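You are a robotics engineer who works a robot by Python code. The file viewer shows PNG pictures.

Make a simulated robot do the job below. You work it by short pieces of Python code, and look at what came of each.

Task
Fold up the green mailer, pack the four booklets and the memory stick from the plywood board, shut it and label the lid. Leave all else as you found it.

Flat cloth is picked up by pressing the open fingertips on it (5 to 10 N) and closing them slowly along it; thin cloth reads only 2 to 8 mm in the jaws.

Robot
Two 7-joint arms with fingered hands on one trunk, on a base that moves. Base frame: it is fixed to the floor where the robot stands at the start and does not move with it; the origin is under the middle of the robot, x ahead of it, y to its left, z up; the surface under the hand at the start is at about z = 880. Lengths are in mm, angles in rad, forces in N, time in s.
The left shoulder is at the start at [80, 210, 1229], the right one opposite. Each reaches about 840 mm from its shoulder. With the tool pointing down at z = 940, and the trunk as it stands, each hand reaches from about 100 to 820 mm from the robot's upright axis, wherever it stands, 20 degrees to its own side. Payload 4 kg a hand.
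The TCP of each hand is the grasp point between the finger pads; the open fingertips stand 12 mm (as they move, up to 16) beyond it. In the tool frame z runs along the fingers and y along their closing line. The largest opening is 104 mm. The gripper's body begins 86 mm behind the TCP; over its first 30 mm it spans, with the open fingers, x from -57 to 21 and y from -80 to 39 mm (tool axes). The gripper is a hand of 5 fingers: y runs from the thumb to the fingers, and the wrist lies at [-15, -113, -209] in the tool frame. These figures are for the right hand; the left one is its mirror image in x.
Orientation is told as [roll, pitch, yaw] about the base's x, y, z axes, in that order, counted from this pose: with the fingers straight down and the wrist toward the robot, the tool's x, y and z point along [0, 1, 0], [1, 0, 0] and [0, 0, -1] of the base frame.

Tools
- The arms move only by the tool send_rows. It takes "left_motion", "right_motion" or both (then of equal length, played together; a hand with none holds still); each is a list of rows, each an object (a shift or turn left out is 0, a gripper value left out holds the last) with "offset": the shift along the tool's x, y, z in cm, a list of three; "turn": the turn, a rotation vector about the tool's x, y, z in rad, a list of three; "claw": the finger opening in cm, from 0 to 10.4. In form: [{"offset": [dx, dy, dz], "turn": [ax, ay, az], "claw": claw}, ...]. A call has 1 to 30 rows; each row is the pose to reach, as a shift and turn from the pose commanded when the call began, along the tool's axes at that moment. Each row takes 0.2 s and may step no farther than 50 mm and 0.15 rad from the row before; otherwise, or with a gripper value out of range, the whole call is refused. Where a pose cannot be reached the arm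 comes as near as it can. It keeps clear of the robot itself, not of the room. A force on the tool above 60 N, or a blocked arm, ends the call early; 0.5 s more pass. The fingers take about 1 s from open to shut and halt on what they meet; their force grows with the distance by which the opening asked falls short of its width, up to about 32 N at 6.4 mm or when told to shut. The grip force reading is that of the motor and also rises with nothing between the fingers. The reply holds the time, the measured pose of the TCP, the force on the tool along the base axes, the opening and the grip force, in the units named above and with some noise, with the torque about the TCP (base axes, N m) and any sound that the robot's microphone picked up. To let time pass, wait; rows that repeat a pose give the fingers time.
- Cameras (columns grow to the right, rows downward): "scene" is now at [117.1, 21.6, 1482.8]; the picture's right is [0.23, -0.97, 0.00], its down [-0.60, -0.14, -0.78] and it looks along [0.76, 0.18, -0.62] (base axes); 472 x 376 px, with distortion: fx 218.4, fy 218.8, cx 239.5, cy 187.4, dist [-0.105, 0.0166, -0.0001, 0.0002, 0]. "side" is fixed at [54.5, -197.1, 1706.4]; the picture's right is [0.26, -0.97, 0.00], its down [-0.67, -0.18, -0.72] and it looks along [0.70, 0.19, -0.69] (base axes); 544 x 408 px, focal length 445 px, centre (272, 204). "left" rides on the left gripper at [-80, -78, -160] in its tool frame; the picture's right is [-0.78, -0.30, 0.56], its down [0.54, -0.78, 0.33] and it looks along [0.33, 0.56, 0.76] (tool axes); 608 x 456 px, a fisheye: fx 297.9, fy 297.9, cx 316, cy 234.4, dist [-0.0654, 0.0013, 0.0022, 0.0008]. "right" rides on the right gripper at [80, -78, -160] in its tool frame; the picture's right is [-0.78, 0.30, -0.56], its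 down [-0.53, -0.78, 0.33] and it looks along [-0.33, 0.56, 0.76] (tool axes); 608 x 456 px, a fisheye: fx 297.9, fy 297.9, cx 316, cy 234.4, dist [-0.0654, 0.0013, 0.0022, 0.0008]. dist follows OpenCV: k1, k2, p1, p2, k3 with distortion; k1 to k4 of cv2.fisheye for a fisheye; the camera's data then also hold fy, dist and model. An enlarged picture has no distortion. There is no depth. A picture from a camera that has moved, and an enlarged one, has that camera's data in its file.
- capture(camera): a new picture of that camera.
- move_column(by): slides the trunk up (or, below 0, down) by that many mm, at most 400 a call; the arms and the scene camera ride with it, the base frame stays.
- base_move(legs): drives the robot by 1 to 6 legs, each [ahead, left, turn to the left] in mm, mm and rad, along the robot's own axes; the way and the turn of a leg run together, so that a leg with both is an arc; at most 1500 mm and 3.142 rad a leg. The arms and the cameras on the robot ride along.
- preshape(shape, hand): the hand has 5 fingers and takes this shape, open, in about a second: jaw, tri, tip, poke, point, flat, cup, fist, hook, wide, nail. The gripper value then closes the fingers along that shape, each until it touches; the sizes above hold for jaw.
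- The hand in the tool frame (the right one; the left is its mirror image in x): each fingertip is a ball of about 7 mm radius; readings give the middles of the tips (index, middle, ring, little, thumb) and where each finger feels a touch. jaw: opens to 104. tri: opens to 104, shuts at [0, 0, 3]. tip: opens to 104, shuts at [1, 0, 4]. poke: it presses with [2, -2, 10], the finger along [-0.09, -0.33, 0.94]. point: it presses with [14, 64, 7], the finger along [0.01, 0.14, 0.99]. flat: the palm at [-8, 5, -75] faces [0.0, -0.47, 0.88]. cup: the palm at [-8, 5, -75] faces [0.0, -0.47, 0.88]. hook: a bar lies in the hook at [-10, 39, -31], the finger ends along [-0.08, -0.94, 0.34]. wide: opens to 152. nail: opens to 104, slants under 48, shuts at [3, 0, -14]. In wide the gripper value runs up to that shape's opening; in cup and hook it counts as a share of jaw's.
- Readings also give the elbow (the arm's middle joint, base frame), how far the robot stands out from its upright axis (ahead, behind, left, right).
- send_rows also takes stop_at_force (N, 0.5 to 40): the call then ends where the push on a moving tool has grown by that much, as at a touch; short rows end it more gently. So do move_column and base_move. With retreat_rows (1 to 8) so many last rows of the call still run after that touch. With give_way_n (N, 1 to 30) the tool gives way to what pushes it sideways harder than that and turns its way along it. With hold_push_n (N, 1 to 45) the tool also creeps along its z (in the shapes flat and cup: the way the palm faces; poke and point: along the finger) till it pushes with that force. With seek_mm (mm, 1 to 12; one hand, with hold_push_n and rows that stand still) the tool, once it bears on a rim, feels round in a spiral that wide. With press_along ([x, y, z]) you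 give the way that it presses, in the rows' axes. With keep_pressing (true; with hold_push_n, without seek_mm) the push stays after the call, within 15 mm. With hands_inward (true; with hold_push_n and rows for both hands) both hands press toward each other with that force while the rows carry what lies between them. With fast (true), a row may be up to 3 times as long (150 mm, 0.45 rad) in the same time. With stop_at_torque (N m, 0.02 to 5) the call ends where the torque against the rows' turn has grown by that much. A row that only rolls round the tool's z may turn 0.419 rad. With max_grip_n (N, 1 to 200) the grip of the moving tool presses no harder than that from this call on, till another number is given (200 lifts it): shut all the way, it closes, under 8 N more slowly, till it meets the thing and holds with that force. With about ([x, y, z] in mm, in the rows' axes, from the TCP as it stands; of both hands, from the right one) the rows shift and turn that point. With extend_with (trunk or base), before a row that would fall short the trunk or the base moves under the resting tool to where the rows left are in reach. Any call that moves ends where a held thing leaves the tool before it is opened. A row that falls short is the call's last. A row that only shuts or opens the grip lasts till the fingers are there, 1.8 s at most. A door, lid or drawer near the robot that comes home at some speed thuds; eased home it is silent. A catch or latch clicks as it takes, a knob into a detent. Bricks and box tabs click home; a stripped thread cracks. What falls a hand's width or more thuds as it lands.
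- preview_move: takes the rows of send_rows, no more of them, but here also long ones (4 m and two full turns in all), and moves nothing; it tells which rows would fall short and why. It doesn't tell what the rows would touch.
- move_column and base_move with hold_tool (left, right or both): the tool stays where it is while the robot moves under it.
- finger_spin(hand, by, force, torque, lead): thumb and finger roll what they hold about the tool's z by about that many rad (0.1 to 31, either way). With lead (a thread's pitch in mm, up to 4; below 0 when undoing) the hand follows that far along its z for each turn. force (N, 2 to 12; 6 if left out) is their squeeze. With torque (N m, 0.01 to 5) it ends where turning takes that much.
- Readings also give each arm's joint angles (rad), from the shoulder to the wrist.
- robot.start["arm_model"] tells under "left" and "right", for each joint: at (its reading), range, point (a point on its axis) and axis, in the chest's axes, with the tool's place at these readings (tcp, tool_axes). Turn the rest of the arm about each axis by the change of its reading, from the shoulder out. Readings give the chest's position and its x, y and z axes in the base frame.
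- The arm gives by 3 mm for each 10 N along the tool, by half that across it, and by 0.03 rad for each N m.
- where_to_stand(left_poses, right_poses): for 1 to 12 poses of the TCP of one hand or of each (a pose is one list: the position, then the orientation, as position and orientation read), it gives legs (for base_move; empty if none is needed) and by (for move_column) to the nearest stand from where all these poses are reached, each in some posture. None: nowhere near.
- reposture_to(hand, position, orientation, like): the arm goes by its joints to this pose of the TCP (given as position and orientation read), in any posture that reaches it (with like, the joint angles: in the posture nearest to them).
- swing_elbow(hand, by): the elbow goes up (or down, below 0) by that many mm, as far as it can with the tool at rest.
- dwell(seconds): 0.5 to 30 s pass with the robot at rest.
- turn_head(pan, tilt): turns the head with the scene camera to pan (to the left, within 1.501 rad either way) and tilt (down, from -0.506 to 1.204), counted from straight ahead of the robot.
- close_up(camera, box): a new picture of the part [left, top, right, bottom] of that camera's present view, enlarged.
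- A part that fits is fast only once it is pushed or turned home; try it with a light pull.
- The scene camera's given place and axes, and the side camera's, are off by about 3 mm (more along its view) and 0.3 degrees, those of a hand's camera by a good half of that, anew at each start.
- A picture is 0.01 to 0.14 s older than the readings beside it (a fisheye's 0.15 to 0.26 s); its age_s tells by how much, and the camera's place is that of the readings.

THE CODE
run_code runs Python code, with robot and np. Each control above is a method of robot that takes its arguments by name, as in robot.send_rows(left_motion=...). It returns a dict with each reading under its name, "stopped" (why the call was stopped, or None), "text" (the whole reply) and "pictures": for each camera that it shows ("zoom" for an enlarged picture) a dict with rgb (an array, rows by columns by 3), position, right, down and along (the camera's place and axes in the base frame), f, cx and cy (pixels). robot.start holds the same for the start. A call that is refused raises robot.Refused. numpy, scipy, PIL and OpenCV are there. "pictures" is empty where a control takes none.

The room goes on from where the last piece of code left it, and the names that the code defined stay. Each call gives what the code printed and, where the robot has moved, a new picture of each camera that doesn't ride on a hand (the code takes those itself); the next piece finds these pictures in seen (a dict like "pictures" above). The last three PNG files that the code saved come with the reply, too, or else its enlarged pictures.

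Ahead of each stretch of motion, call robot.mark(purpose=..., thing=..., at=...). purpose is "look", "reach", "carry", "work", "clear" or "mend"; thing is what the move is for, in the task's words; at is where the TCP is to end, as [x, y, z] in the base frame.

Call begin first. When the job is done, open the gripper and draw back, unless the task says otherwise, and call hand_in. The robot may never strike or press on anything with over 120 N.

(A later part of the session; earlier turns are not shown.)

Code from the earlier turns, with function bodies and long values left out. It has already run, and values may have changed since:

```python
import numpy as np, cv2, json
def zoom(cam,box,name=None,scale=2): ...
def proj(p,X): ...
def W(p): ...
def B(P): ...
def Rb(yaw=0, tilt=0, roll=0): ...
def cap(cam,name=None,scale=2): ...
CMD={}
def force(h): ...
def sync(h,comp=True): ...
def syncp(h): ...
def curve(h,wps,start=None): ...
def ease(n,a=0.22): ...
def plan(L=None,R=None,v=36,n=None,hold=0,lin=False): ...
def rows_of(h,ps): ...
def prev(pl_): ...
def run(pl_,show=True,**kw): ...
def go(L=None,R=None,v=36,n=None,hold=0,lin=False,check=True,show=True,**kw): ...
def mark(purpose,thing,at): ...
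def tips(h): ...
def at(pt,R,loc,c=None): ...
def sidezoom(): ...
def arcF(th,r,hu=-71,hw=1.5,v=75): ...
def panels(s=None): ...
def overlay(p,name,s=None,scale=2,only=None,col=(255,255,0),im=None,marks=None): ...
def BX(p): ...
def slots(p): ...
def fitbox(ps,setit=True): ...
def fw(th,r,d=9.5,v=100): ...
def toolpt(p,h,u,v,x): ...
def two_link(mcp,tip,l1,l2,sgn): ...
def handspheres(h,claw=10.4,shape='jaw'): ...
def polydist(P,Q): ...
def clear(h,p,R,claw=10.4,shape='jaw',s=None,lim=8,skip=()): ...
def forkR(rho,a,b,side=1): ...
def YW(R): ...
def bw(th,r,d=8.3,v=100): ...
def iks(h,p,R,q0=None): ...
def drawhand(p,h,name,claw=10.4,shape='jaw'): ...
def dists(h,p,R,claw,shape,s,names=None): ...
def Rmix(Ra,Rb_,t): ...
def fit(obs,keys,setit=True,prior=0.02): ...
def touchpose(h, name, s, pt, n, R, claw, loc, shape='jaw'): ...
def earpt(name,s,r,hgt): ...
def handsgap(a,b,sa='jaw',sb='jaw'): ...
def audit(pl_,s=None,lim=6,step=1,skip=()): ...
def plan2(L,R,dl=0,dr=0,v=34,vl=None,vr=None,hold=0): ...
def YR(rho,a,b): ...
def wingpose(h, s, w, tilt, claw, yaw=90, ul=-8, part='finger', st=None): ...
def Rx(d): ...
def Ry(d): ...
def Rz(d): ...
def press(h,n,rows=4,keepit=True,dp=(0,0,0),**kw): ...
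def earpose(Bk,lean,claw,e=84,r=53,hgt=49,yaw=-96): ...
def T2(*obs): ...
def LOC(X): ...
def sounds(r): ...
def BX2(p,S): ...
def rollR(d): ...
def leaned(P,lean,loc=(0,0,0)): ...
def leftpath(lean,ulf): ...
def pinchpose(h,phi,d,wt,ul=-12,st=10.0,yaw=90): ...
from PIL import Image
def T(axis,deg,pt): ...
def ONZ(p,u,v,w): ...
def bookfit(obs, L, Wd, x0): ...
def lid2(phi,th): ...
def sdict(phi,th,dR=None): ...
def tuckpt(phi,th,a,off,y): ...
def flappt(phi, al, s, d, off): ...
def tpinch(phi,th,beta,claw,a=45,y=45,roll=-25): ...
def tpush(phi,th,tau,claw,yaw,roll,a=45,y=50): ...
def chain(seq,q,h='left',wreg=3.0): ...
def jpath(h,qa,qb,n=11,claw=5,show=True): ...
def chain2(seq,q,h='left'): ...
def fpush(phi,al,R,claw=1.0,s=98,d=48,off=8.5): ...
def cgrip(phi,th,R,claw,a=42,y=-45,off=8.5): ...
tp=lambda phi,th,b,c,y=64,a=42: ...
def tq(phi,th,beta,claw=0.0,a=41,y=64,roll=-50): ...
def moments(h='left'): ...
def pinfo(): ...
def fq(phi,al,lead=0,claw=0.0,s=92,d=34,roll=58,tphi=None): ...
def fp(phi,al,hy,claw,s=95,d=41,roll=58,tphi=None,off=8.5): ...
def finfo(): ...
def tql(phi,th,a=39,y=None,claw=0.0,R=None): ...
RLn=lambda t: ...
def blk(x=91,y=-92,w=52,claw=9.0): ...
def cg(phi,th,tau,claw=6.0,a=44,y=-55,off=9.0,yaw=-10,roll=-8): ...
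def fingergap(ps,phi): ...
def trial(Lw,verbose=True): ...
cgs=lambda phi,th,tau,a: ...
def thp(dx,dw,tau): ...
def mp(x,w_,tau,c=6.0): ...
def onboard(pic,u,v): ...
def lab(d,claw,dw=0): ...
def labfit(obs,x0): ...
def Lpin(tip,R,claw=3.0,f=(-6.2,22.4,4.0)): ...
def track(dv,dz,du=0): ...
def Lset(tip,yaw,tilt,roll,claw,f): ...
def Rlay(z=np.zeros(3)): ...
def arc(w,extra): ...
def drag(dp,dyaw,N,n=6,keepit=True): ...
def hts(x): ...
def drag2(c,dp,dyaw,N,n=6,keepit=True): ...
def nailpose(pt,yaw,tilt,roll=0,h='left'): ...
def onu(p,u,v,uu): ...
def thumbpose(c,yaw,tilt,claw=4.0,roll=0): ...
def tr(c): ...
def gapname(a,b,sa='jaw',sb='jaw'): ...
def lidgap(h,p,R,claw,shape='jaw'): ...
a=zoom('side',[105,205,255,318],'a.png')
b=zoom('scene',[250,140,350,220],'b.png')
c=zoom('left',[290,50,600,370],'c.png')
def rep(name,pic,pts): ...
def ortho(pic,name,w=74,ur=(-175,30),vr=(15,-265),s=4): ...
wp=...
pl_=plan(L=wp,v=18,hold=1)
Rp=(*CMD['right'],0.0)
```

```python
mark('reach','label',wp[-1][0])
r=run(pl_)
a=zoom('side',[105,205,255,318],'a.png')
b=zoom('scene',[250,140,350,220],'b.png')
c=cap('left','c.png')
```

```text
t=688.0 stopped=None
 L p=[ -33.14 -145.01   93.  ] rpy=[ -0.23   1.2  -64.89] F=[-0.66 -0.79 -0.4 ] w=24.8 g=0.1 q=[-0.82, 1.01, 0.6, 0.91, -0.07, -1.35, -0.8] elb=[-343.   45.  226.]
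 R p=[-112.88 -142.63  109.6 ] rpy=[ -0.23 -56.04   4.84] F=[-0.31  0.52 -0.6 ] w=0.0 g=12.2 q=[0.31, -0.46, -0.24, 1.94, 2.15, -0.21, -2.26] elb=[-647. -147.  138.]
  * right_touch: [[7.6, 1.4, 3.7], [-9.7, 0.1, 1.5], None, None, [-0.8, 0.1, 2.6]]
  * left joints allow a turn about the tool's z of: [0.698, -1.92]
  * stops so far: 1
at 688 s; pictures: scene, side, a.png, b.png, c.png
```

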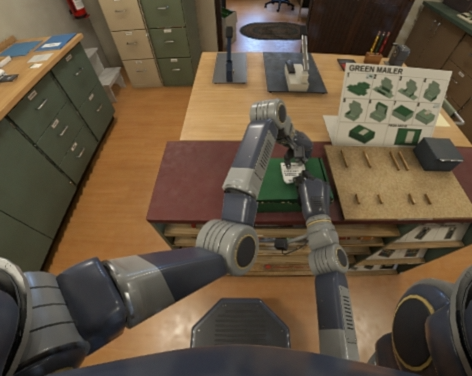

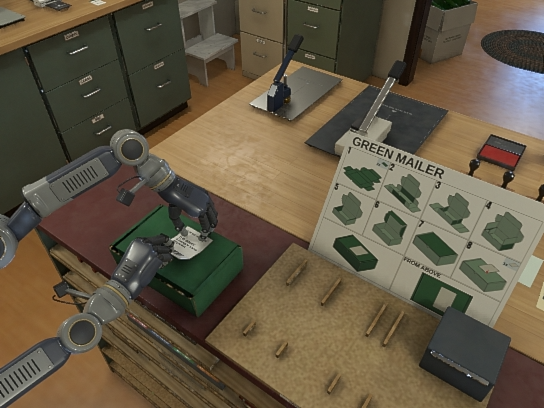

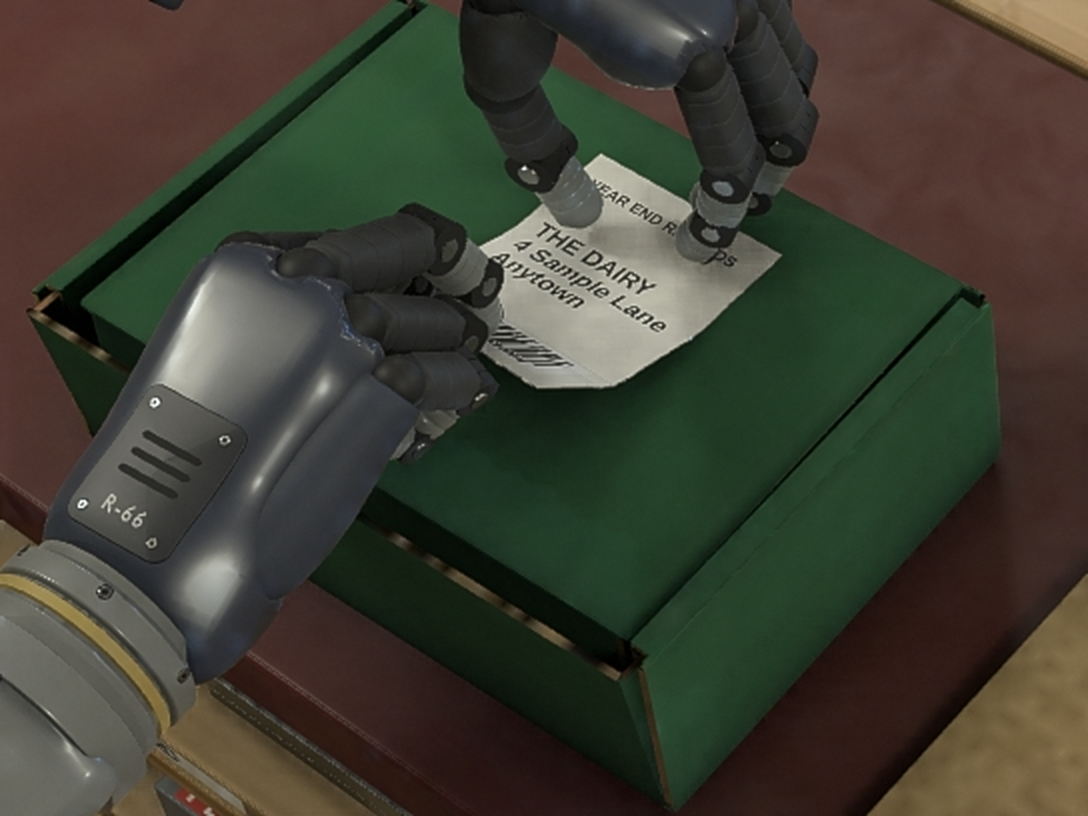

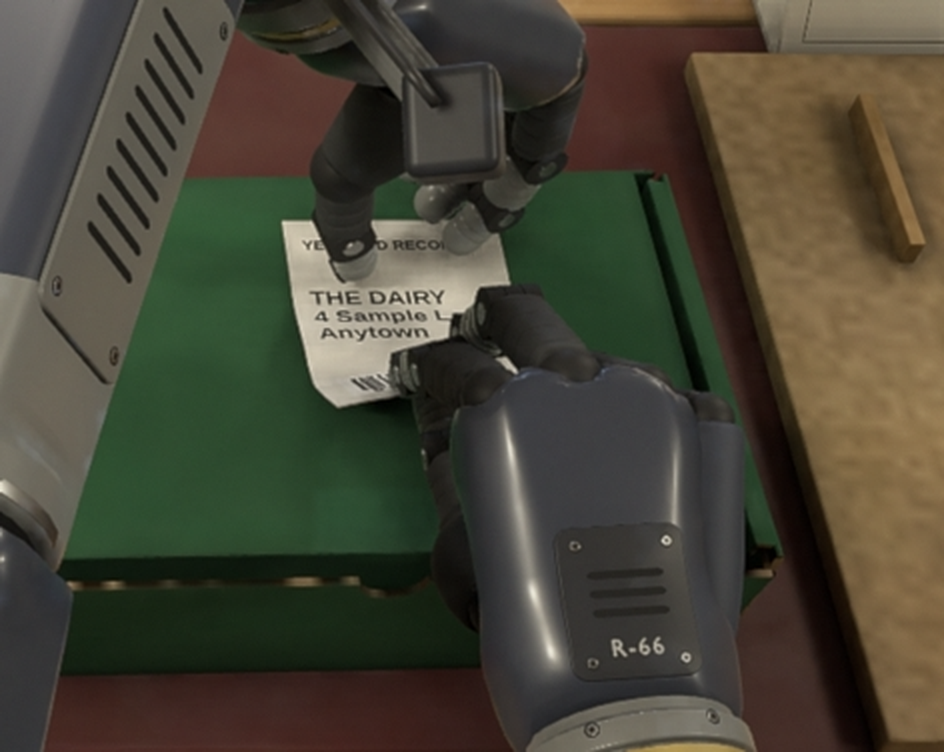

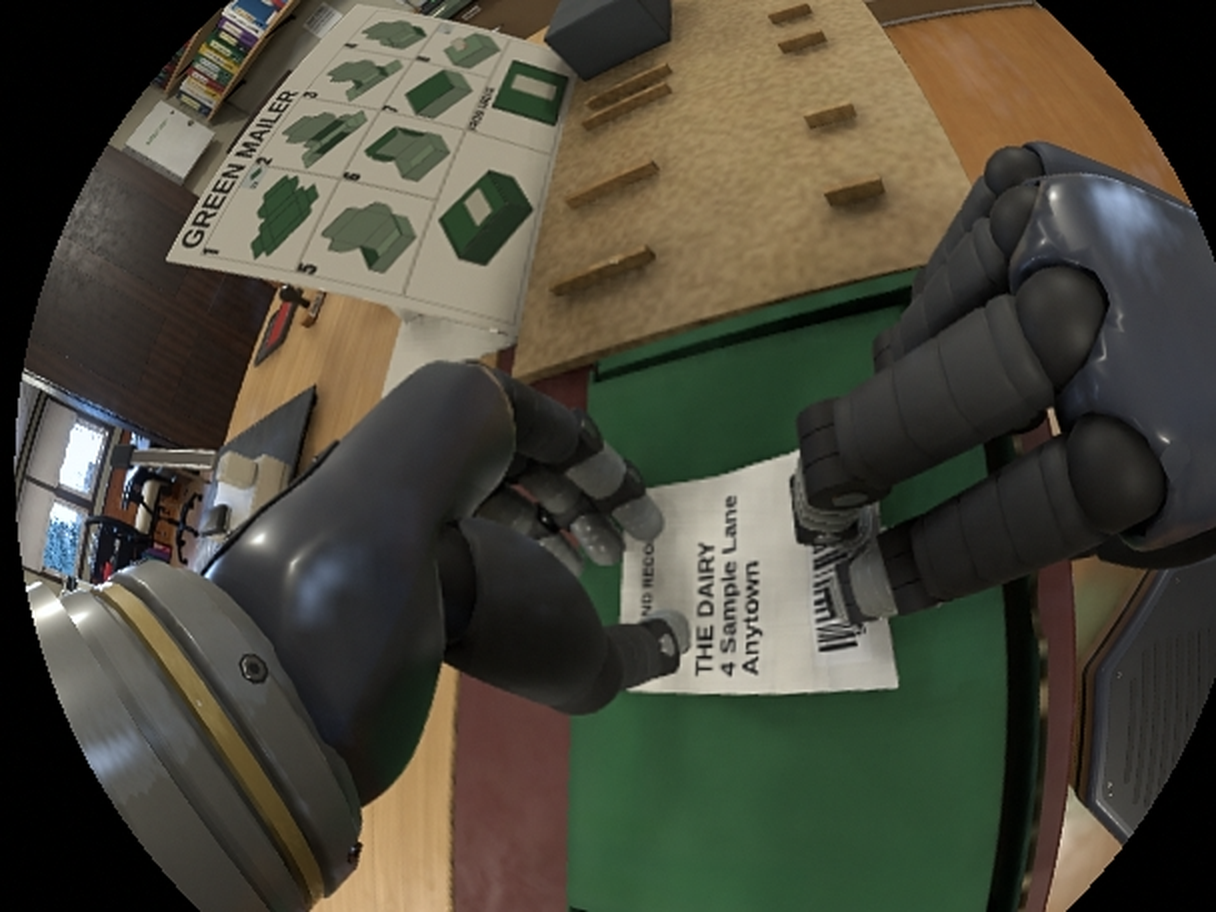

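```python
mark('work','label',np.array([-37,-145,83.]))
r=go(L=[(np.array([-37,-145,86.]),Rb(-65,-1,0),2.5)],n=2,check=False,show=False)
r=press('left',14,rows=7,keepit=True)
a=zoom('side',[105,205,255,318],'a.png')
b=zoom('right',[150,190,390,400],'b.png')
c=cap('left','c.png')
```

```text
t=690.6 stopped=None
 L p=[ -36.32 -147.3    87.6 ] rpy=[ -0.06   0.17 -64.83] F=[-1.77  1.25 14.  ] w=26.2 g=0.1 q=[-0.82, 0.99, 0.61, 0.92, -0.05, -1.32, -0.8] elb=[-348.   47.  216.]
 R p=[-113.45 -141.99  109.6 ] rpy=[ -0.29 -56.09   4.84] F=[ 0.08 -1.04 -0.7 ] w=0.0 g=12.0 q=[0.31, -0.46, -0.24, 1.94, 2.15, -0.21, -2.26] elb=[-648. -148.  137.]
  * left_mean force: [-0.03, 0.5, 11.84]
  * left_still pressing with: 14
  * left_touch: [[-8.5, 18.9, 12.1], [11.7, 16.1, 10.2], None, None, [-1.9, -23.6, 12.2]]
  * right_mean force: [0.03, -0.58, -0.25]
  * right_touch: [[8.2, 0.8, 2.8], [-10.1, -0.1, 1.9], None, None, [-0.1, -0.5, 2.9]]
  * left joints allow a turn about the tool's z of: [0.698, -1.92]
  * stops so far: 1
at 691 s; pictures: scene, side, a.png, b.png, c.png
```

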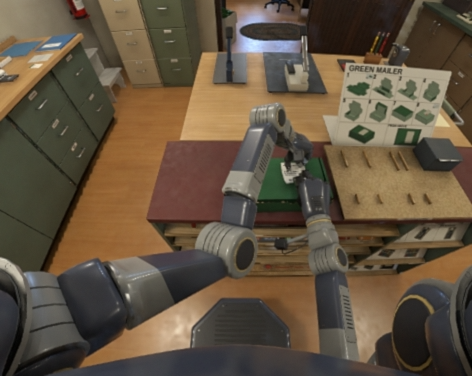

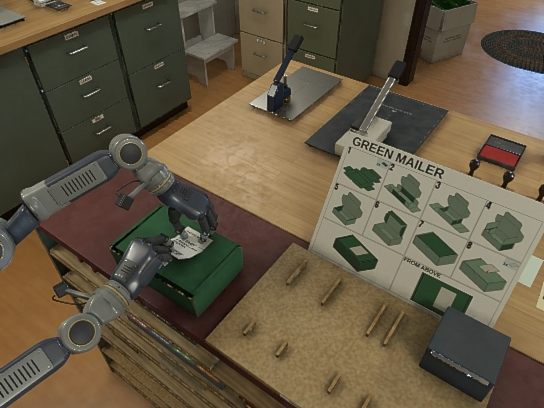

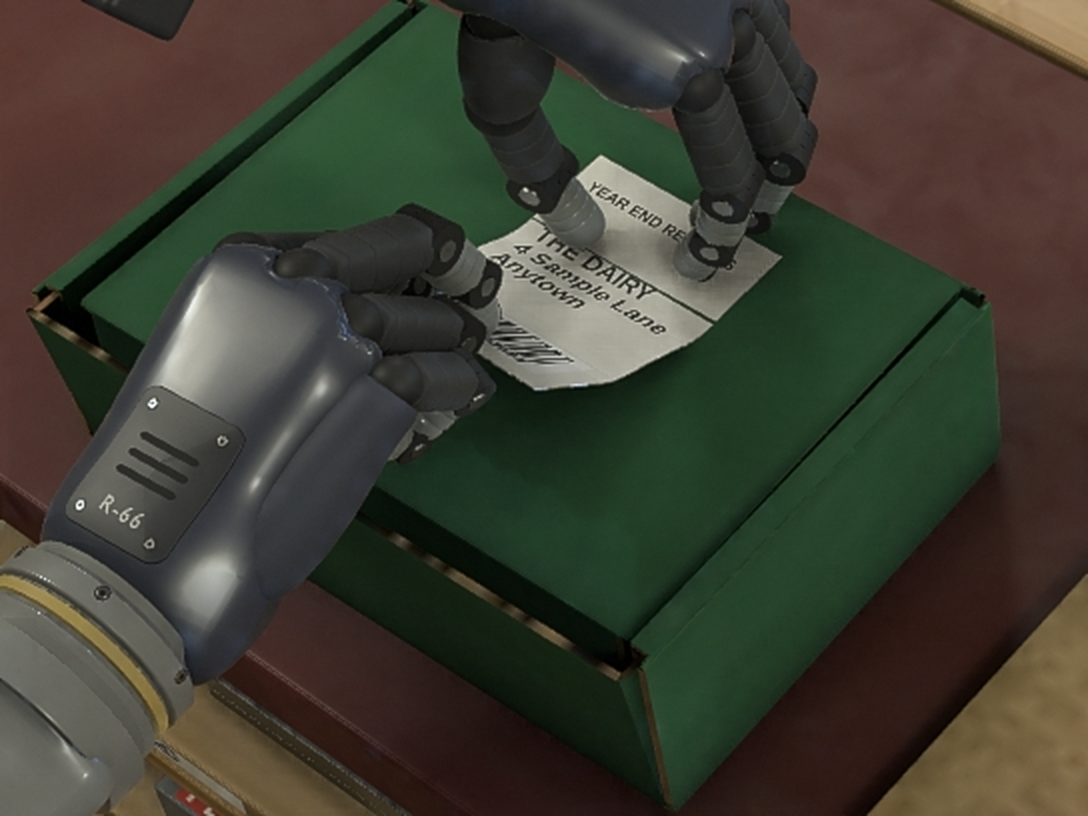

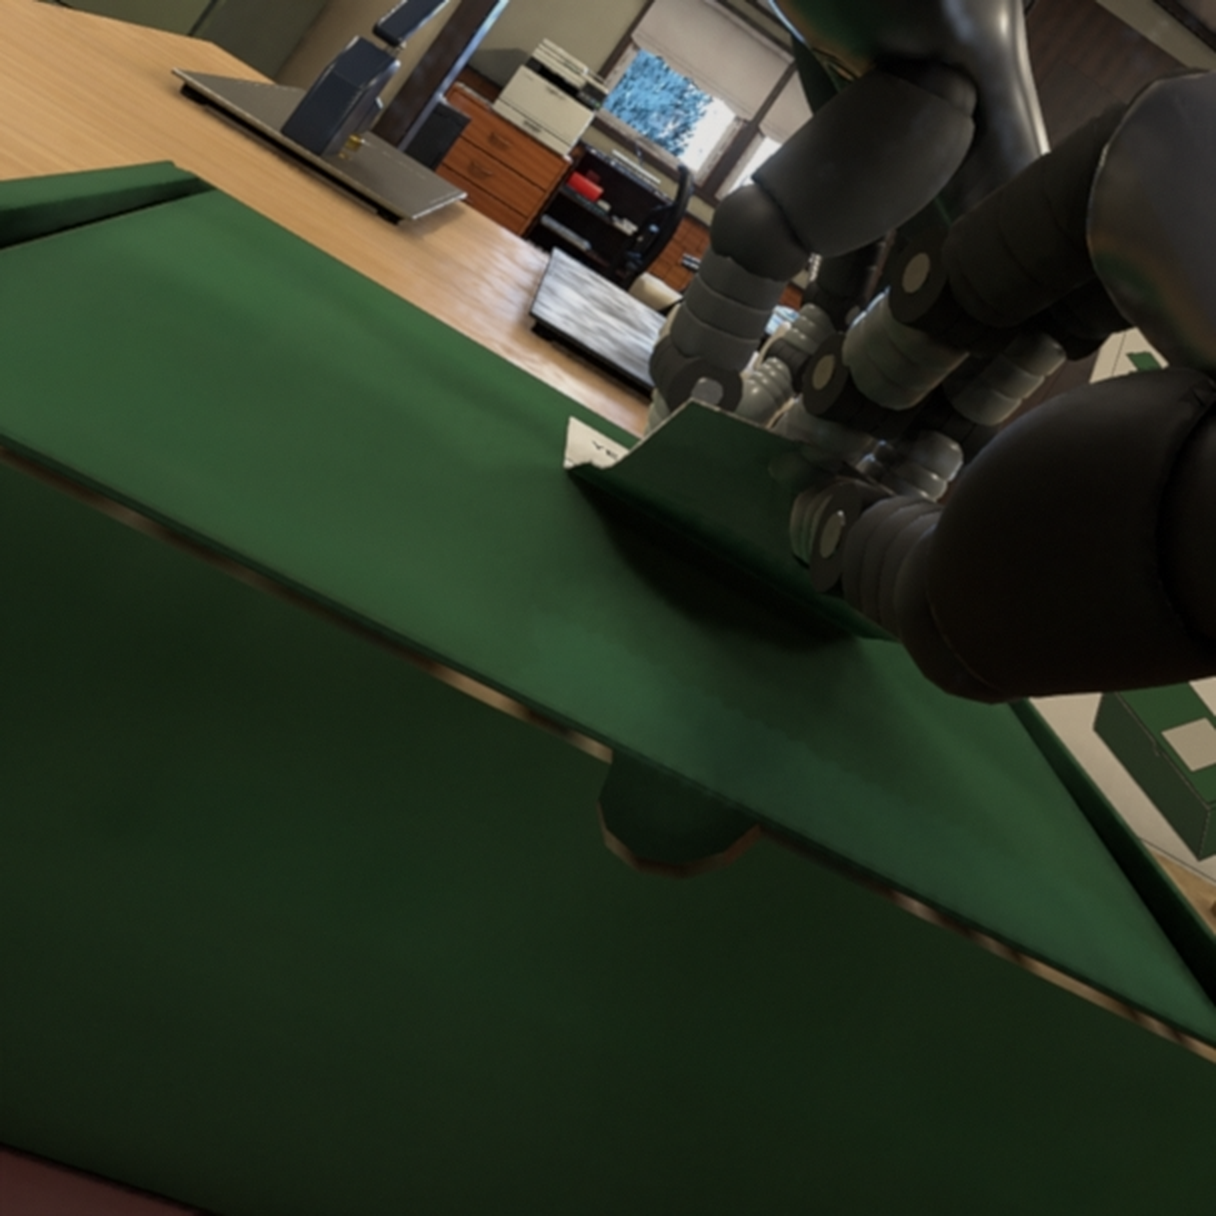

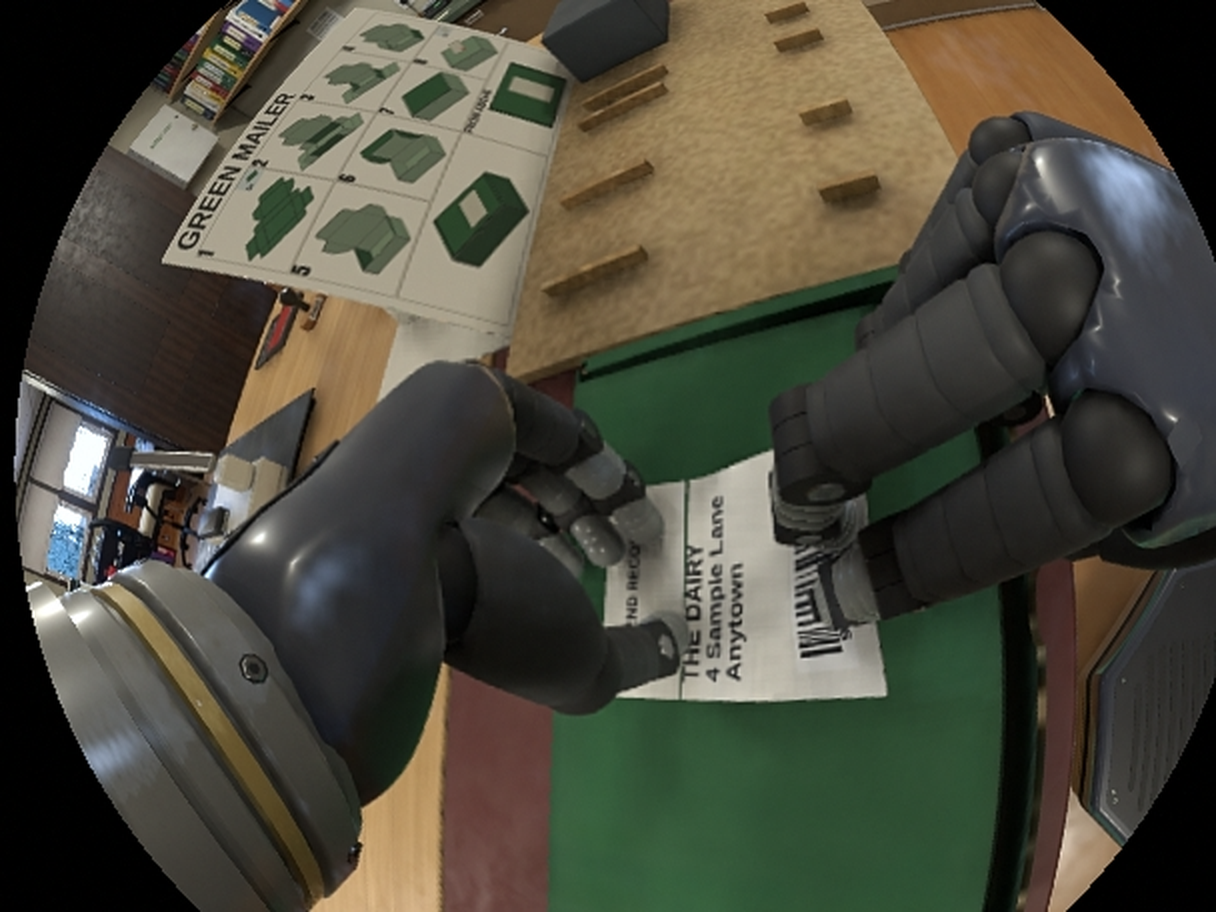

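```python
pR,RR=CMD['right']
print(lidgap('right',pR+[0,0,3],RR,2.4))
mark('clear','label',pR)
r=run({'right':[(pR+np.array([0,0,1.]),RR,2.4)]*6})
a=zoom('side',[105,205,255,318],'a.png')
b=zoom('right',[220,220,400,380],'b.png')
c=cap('left','c.png')
```

```text
{'t1': np.float64(7.7), 't2': np.float64(9.2), 'tT': np.float64(11.2), 't0': np.float64(22.6)}
t=692.3 stopped=None
 L p=[ -35.7 -149.2   85.4] rpy=[ -0.11   0.17 -64.83] F=[ 1.94 -2.26 10.7 ] w=22.9 g=0.1 q=[-0.82, 0.99, 0.61, 0.91, -0.05, -1.32, -0.8] elb=[-348.   47.  216.]
 R p=[-111.43 -142.5   110.  ] rpy=[ -0.17 -56.09   4.73] F=[ 0.16 -0.69 -0.2 ] w=27.9 g=0.2 q=[0.31, -0.46, -0.24, 1.94, 2.15, -0.21, -2.26] elb=[-648. -148.  137.]
  * left_mean force: [-0.5, 1.51, 14.28]
  * left_still pressing with: 14
  * left_touch: [[-9.2, 15.8, 10.4], [13.1, 13.7, 9.8], None, None, None]
  * right_mean force: [1.11, -0.57, -0.38]
  * right_touch: [None, None, None, None, [0.6, -16.6, 1.4]]
  * right joints allow a turn about the tool's z of: [0.0, -2.967]
  * stops so far: 1
at 693 s; pictures: scene, side, a.png, b.png, c.png
```

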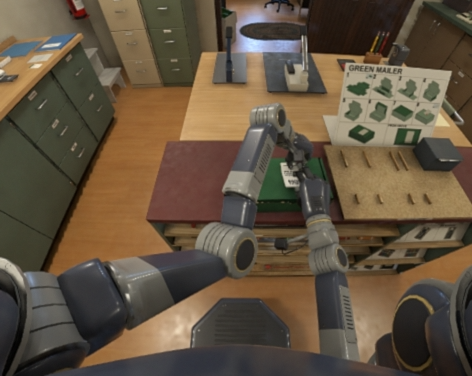

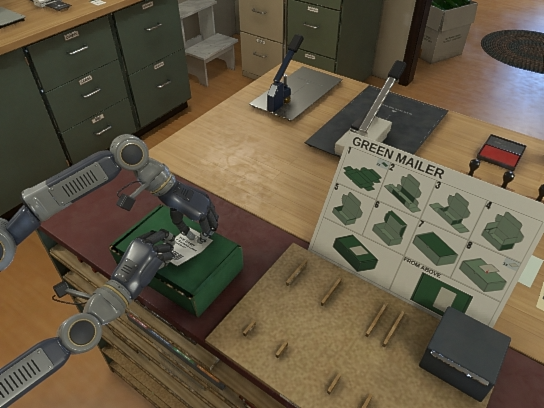

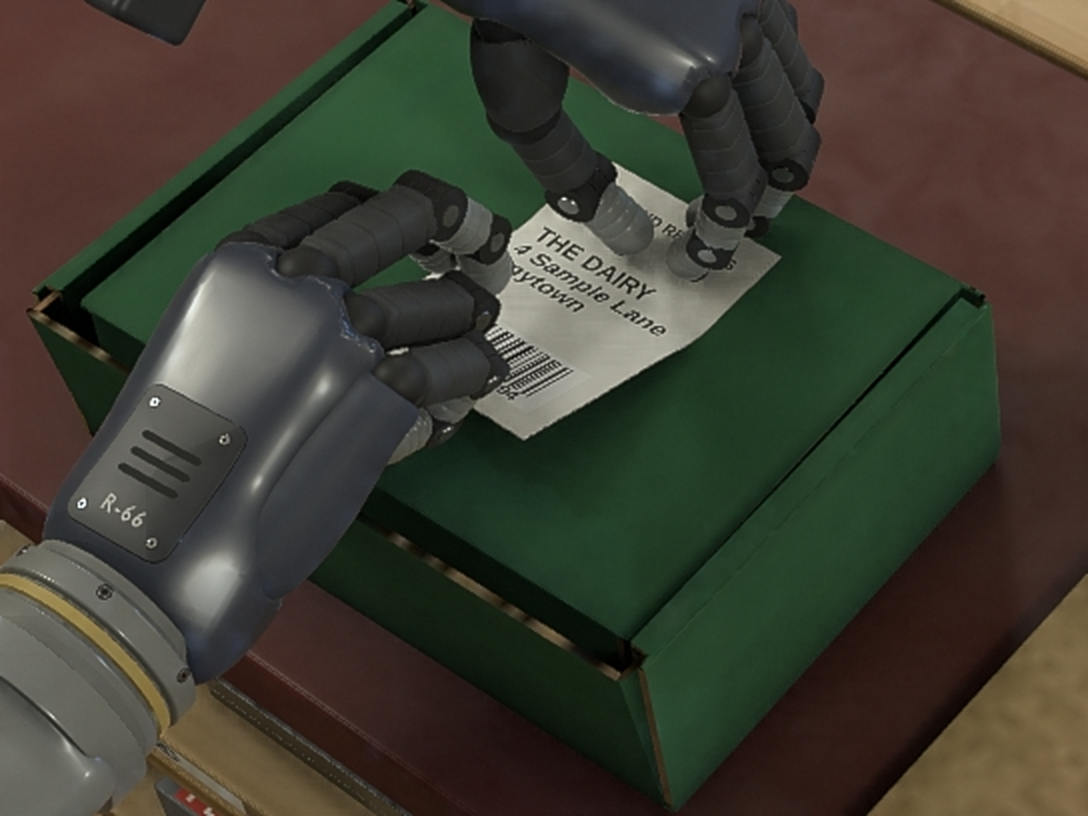

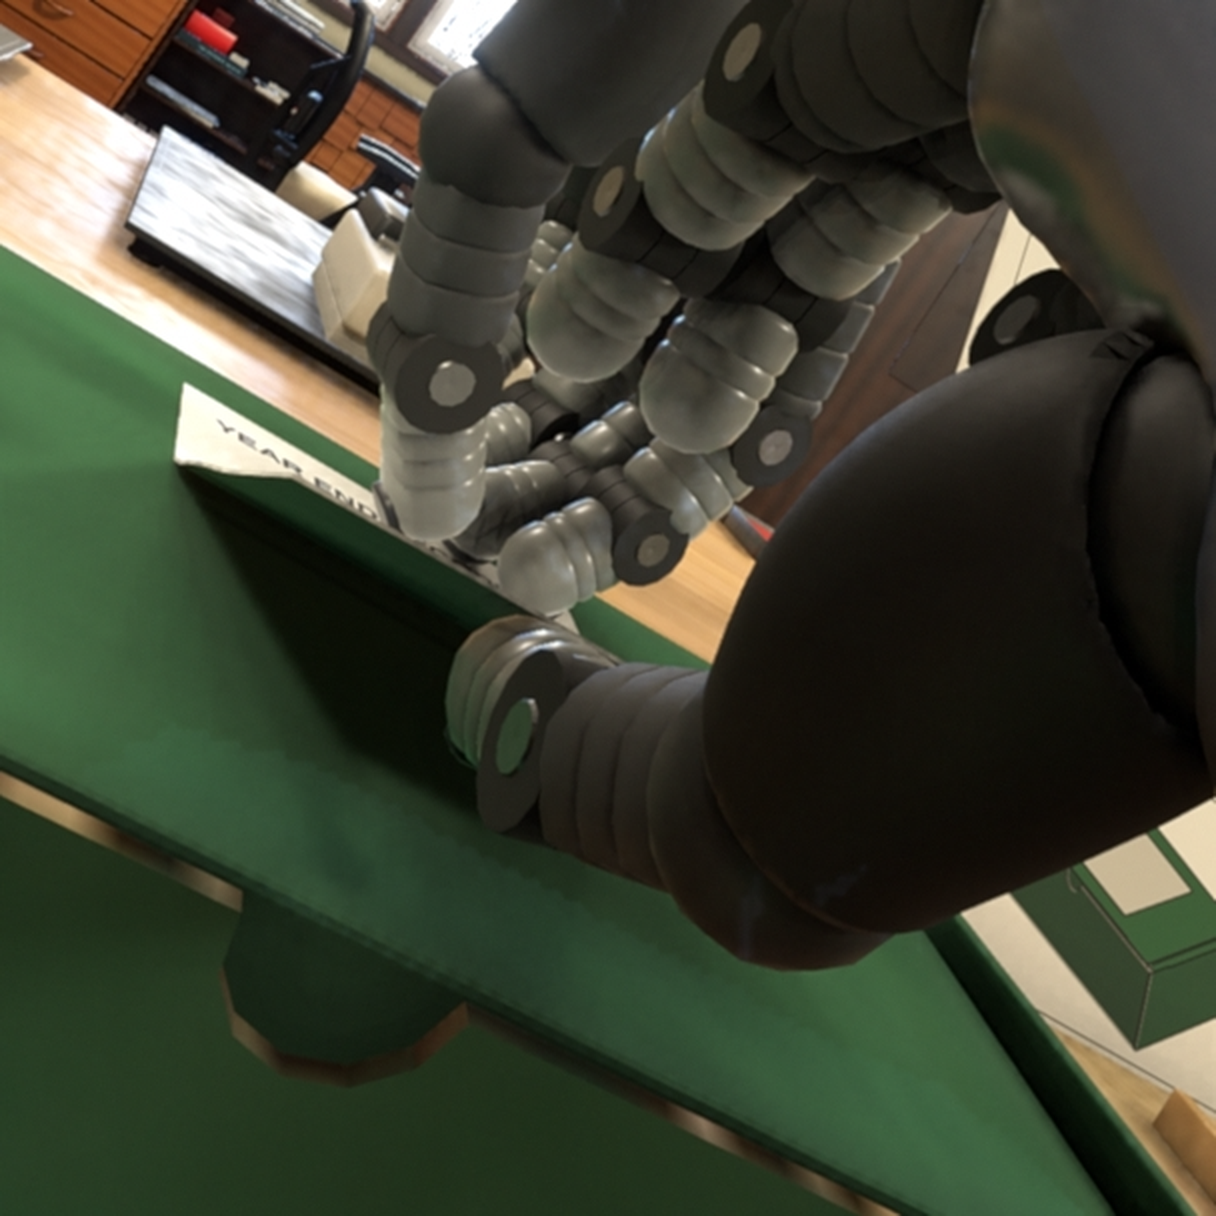

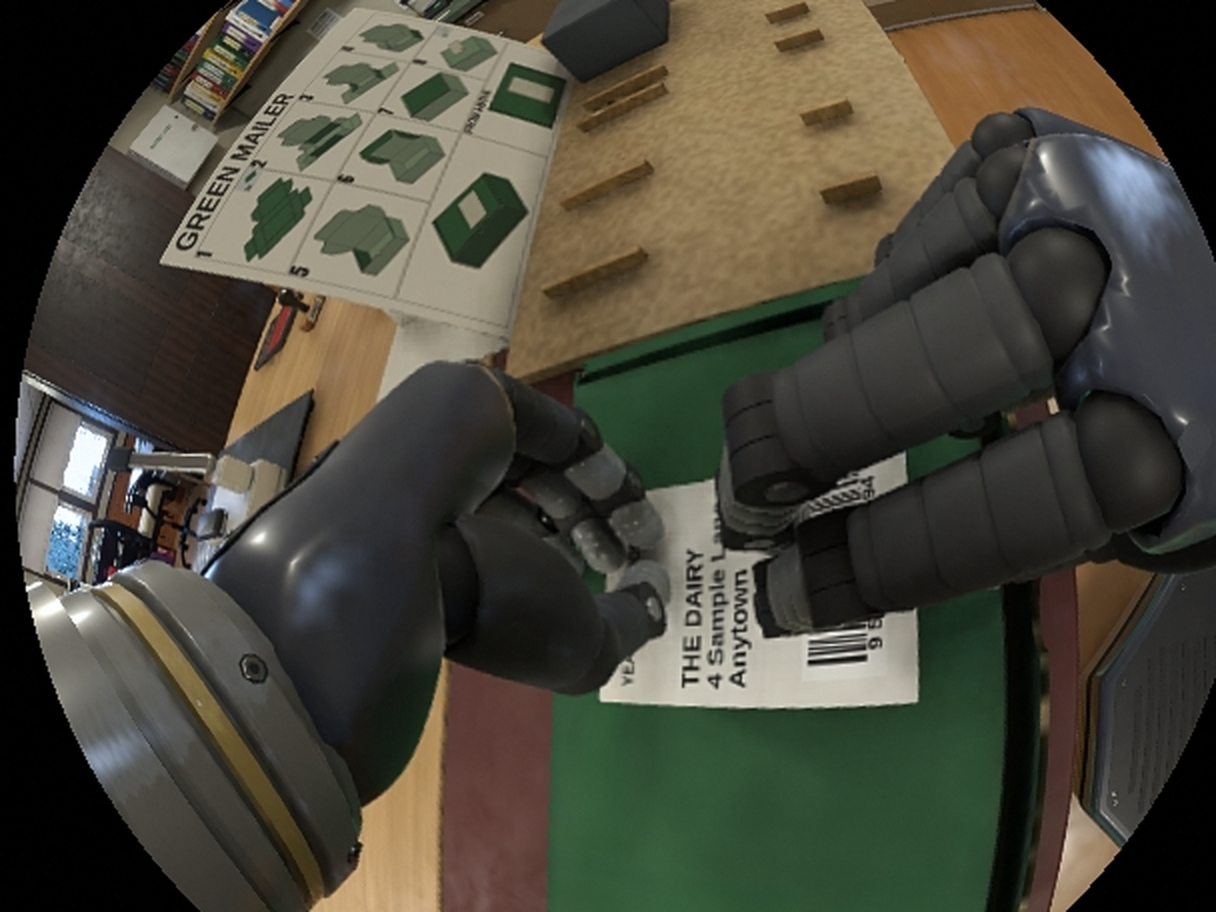

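```python
pR,RR=CMD['right']
tgt=pR+np.array([-24,0,0.])
pl_=plan(R=[(tgt,RR,2.4)],n=6,lin=True,hold=1)
if prev(pl_):
    mark('clear','label',tgt)
    r=run(pl_,stop_at_force=3.5)
a=zoom('side',[105,205,255,318],'a.png')
b=zoom('right',[220,220,400,380],'b.png')
c=cap('left','c.png')
```

```text
preview: every row is in reach
t=693.5 stopped=stopped in row 2 (right hand): the force on the tool changed by as much as was asked; the commanded pose now lies on the row's line, as far along as the tool got
 L p=[ -38.1  -146.59   87.  ] rpy=[ -0.06   0.17 -64.89] F=[-3.11  1.7  15.  ] w=25.6 g=0.0 q=[-0.82, 0.99, 0.61, 0.92, -0.05, -1.33, -0.81] elb=[-348.   47.  216.]
 R p=[-114.56 -141.88  109.2 ] rpy=[ -0.29 -56.09   4.84] F=[-0.5   0.45 -0.3 ] w=22.8 g=0.0 q=[0.31, -0.46, -0.24, 1.94, 2.14, -0.22, -2.26] elb=[-648. -147.  136.]
  * left_still pressing with: 14
  * left_touch: [[-8.6, 20.6, 11.8], [12.4, 16.8, 11.4], None, None, [-2.6, -26.0, 13.0]]
  * right_touch: [None, None, None, None, [0.2, -11.9, 2.1]]
  * right joints allow a turn about the tool's z of: [0.0, -2.967]
  * stops so far: 1
  * stopped in row 2 (right hand): the force on the tool changed by as much as was asked; the commanded pose now lies on the row's line, as far along as the tool got
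at 694 s; pictures: scene, side, a.png, b.png, c.png
```

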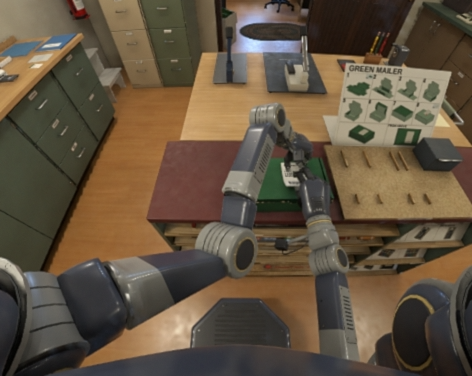

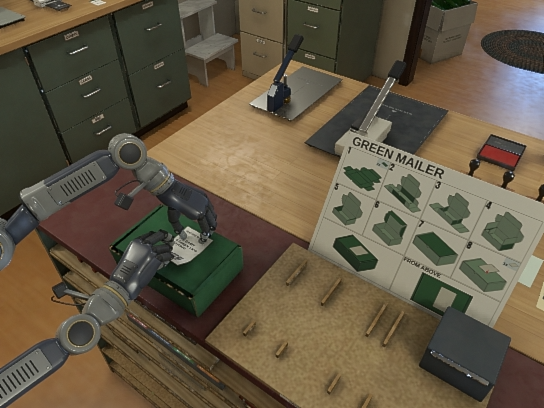

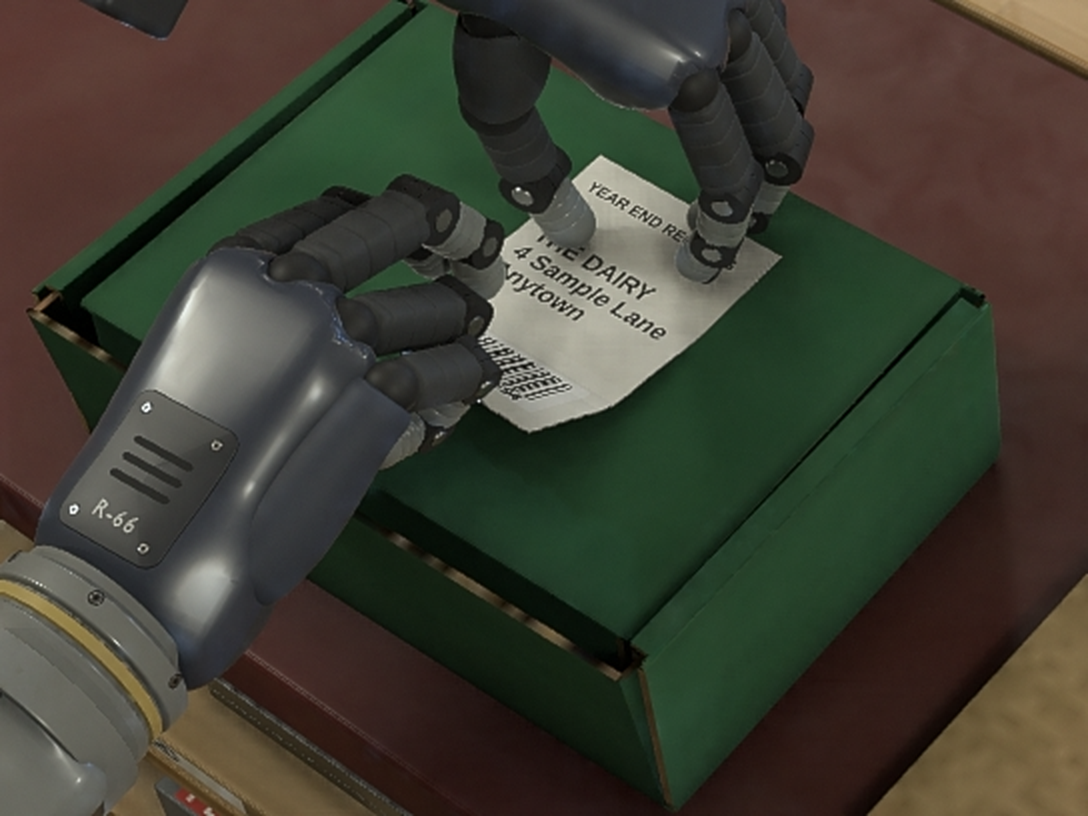

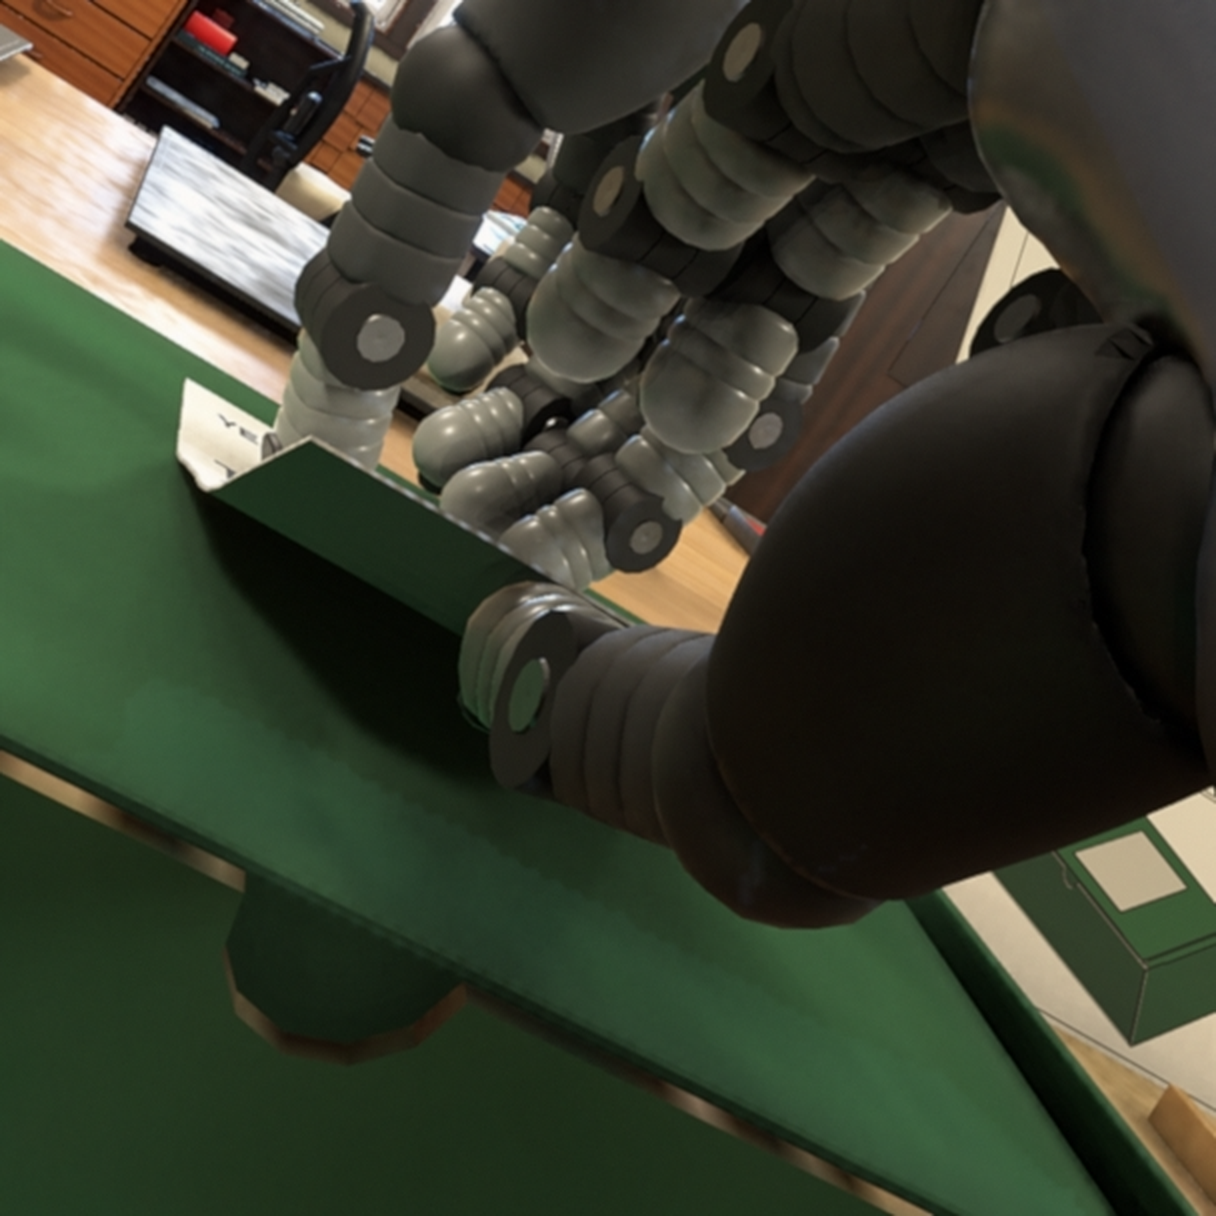

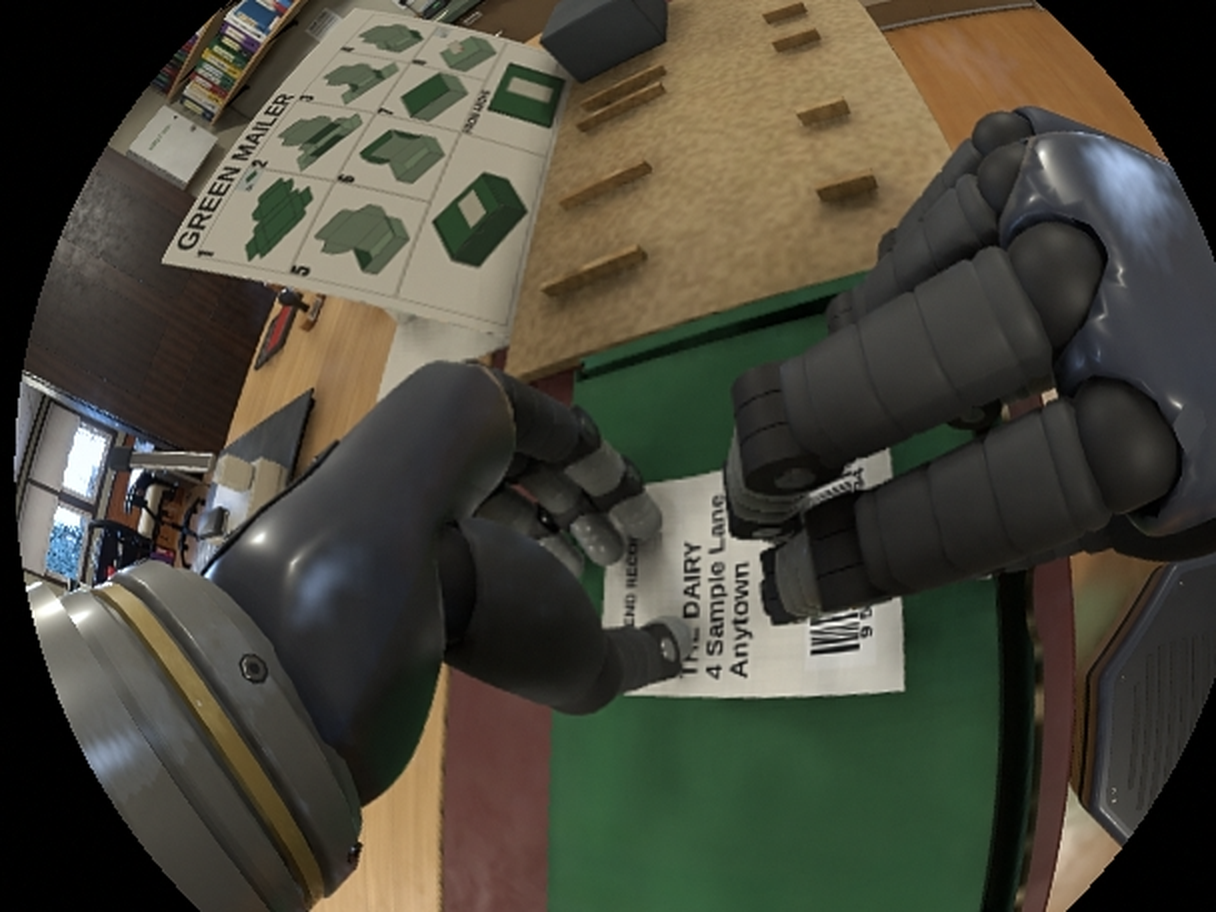

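```python
pR,RR=CMD['right']; print(pR)
tgt=pR+np.array([-22,0,-1.])
pl_=plan(R=[(tgt,RR,2.4)],n=7,lin=True,hold=1)
if prev(pl_):
    mark('clear','label',tgt)
    r=run(pl_,stop_at_force=7)
a=zoom('side',[105,205,255,318],'a.png')
b=zoom('right',[220,220,400,380],'b.png')
c=cap('left','c.png')
```

```text
[-111.49 -141.4   109.36]
preview: every row is in reach
t=696.5 stopped=None
 L p=[ -36.13 -148.08   87.5 ] rpy=[ -0.11   0.06 -64.77] F=[-1.13  0.42 12.7 ] w=26.8 g=0.0 q=[-0.82, 0.99, 0.61, 0.92, -0.05, -1.32, -0.8] elb=[-346.   47.  218.]
 R p=[-136.52 -142.17  108.4 ] rpy=[ -0.29 -56.09   4.84] F=[ 0.63  0.03 -0.2 ] w=25.4 g=0.0 q=[0.36, -0.55, -0.24, 1.98, 2.15, -0.28, -2.29] elb=[-670. -134.  151.]
  * left_still pressing with: 14
  * left_touch: [[-8.8, 20.7, 12.4], [13.1, 18.2, 11.7], None, None, None]
  * right joints allow a turn about the tool's z of: [0.0, -2.967]
  * stops so far: 1
at 696 s; pictures: scene, side, a.png, b.png, c.png
```

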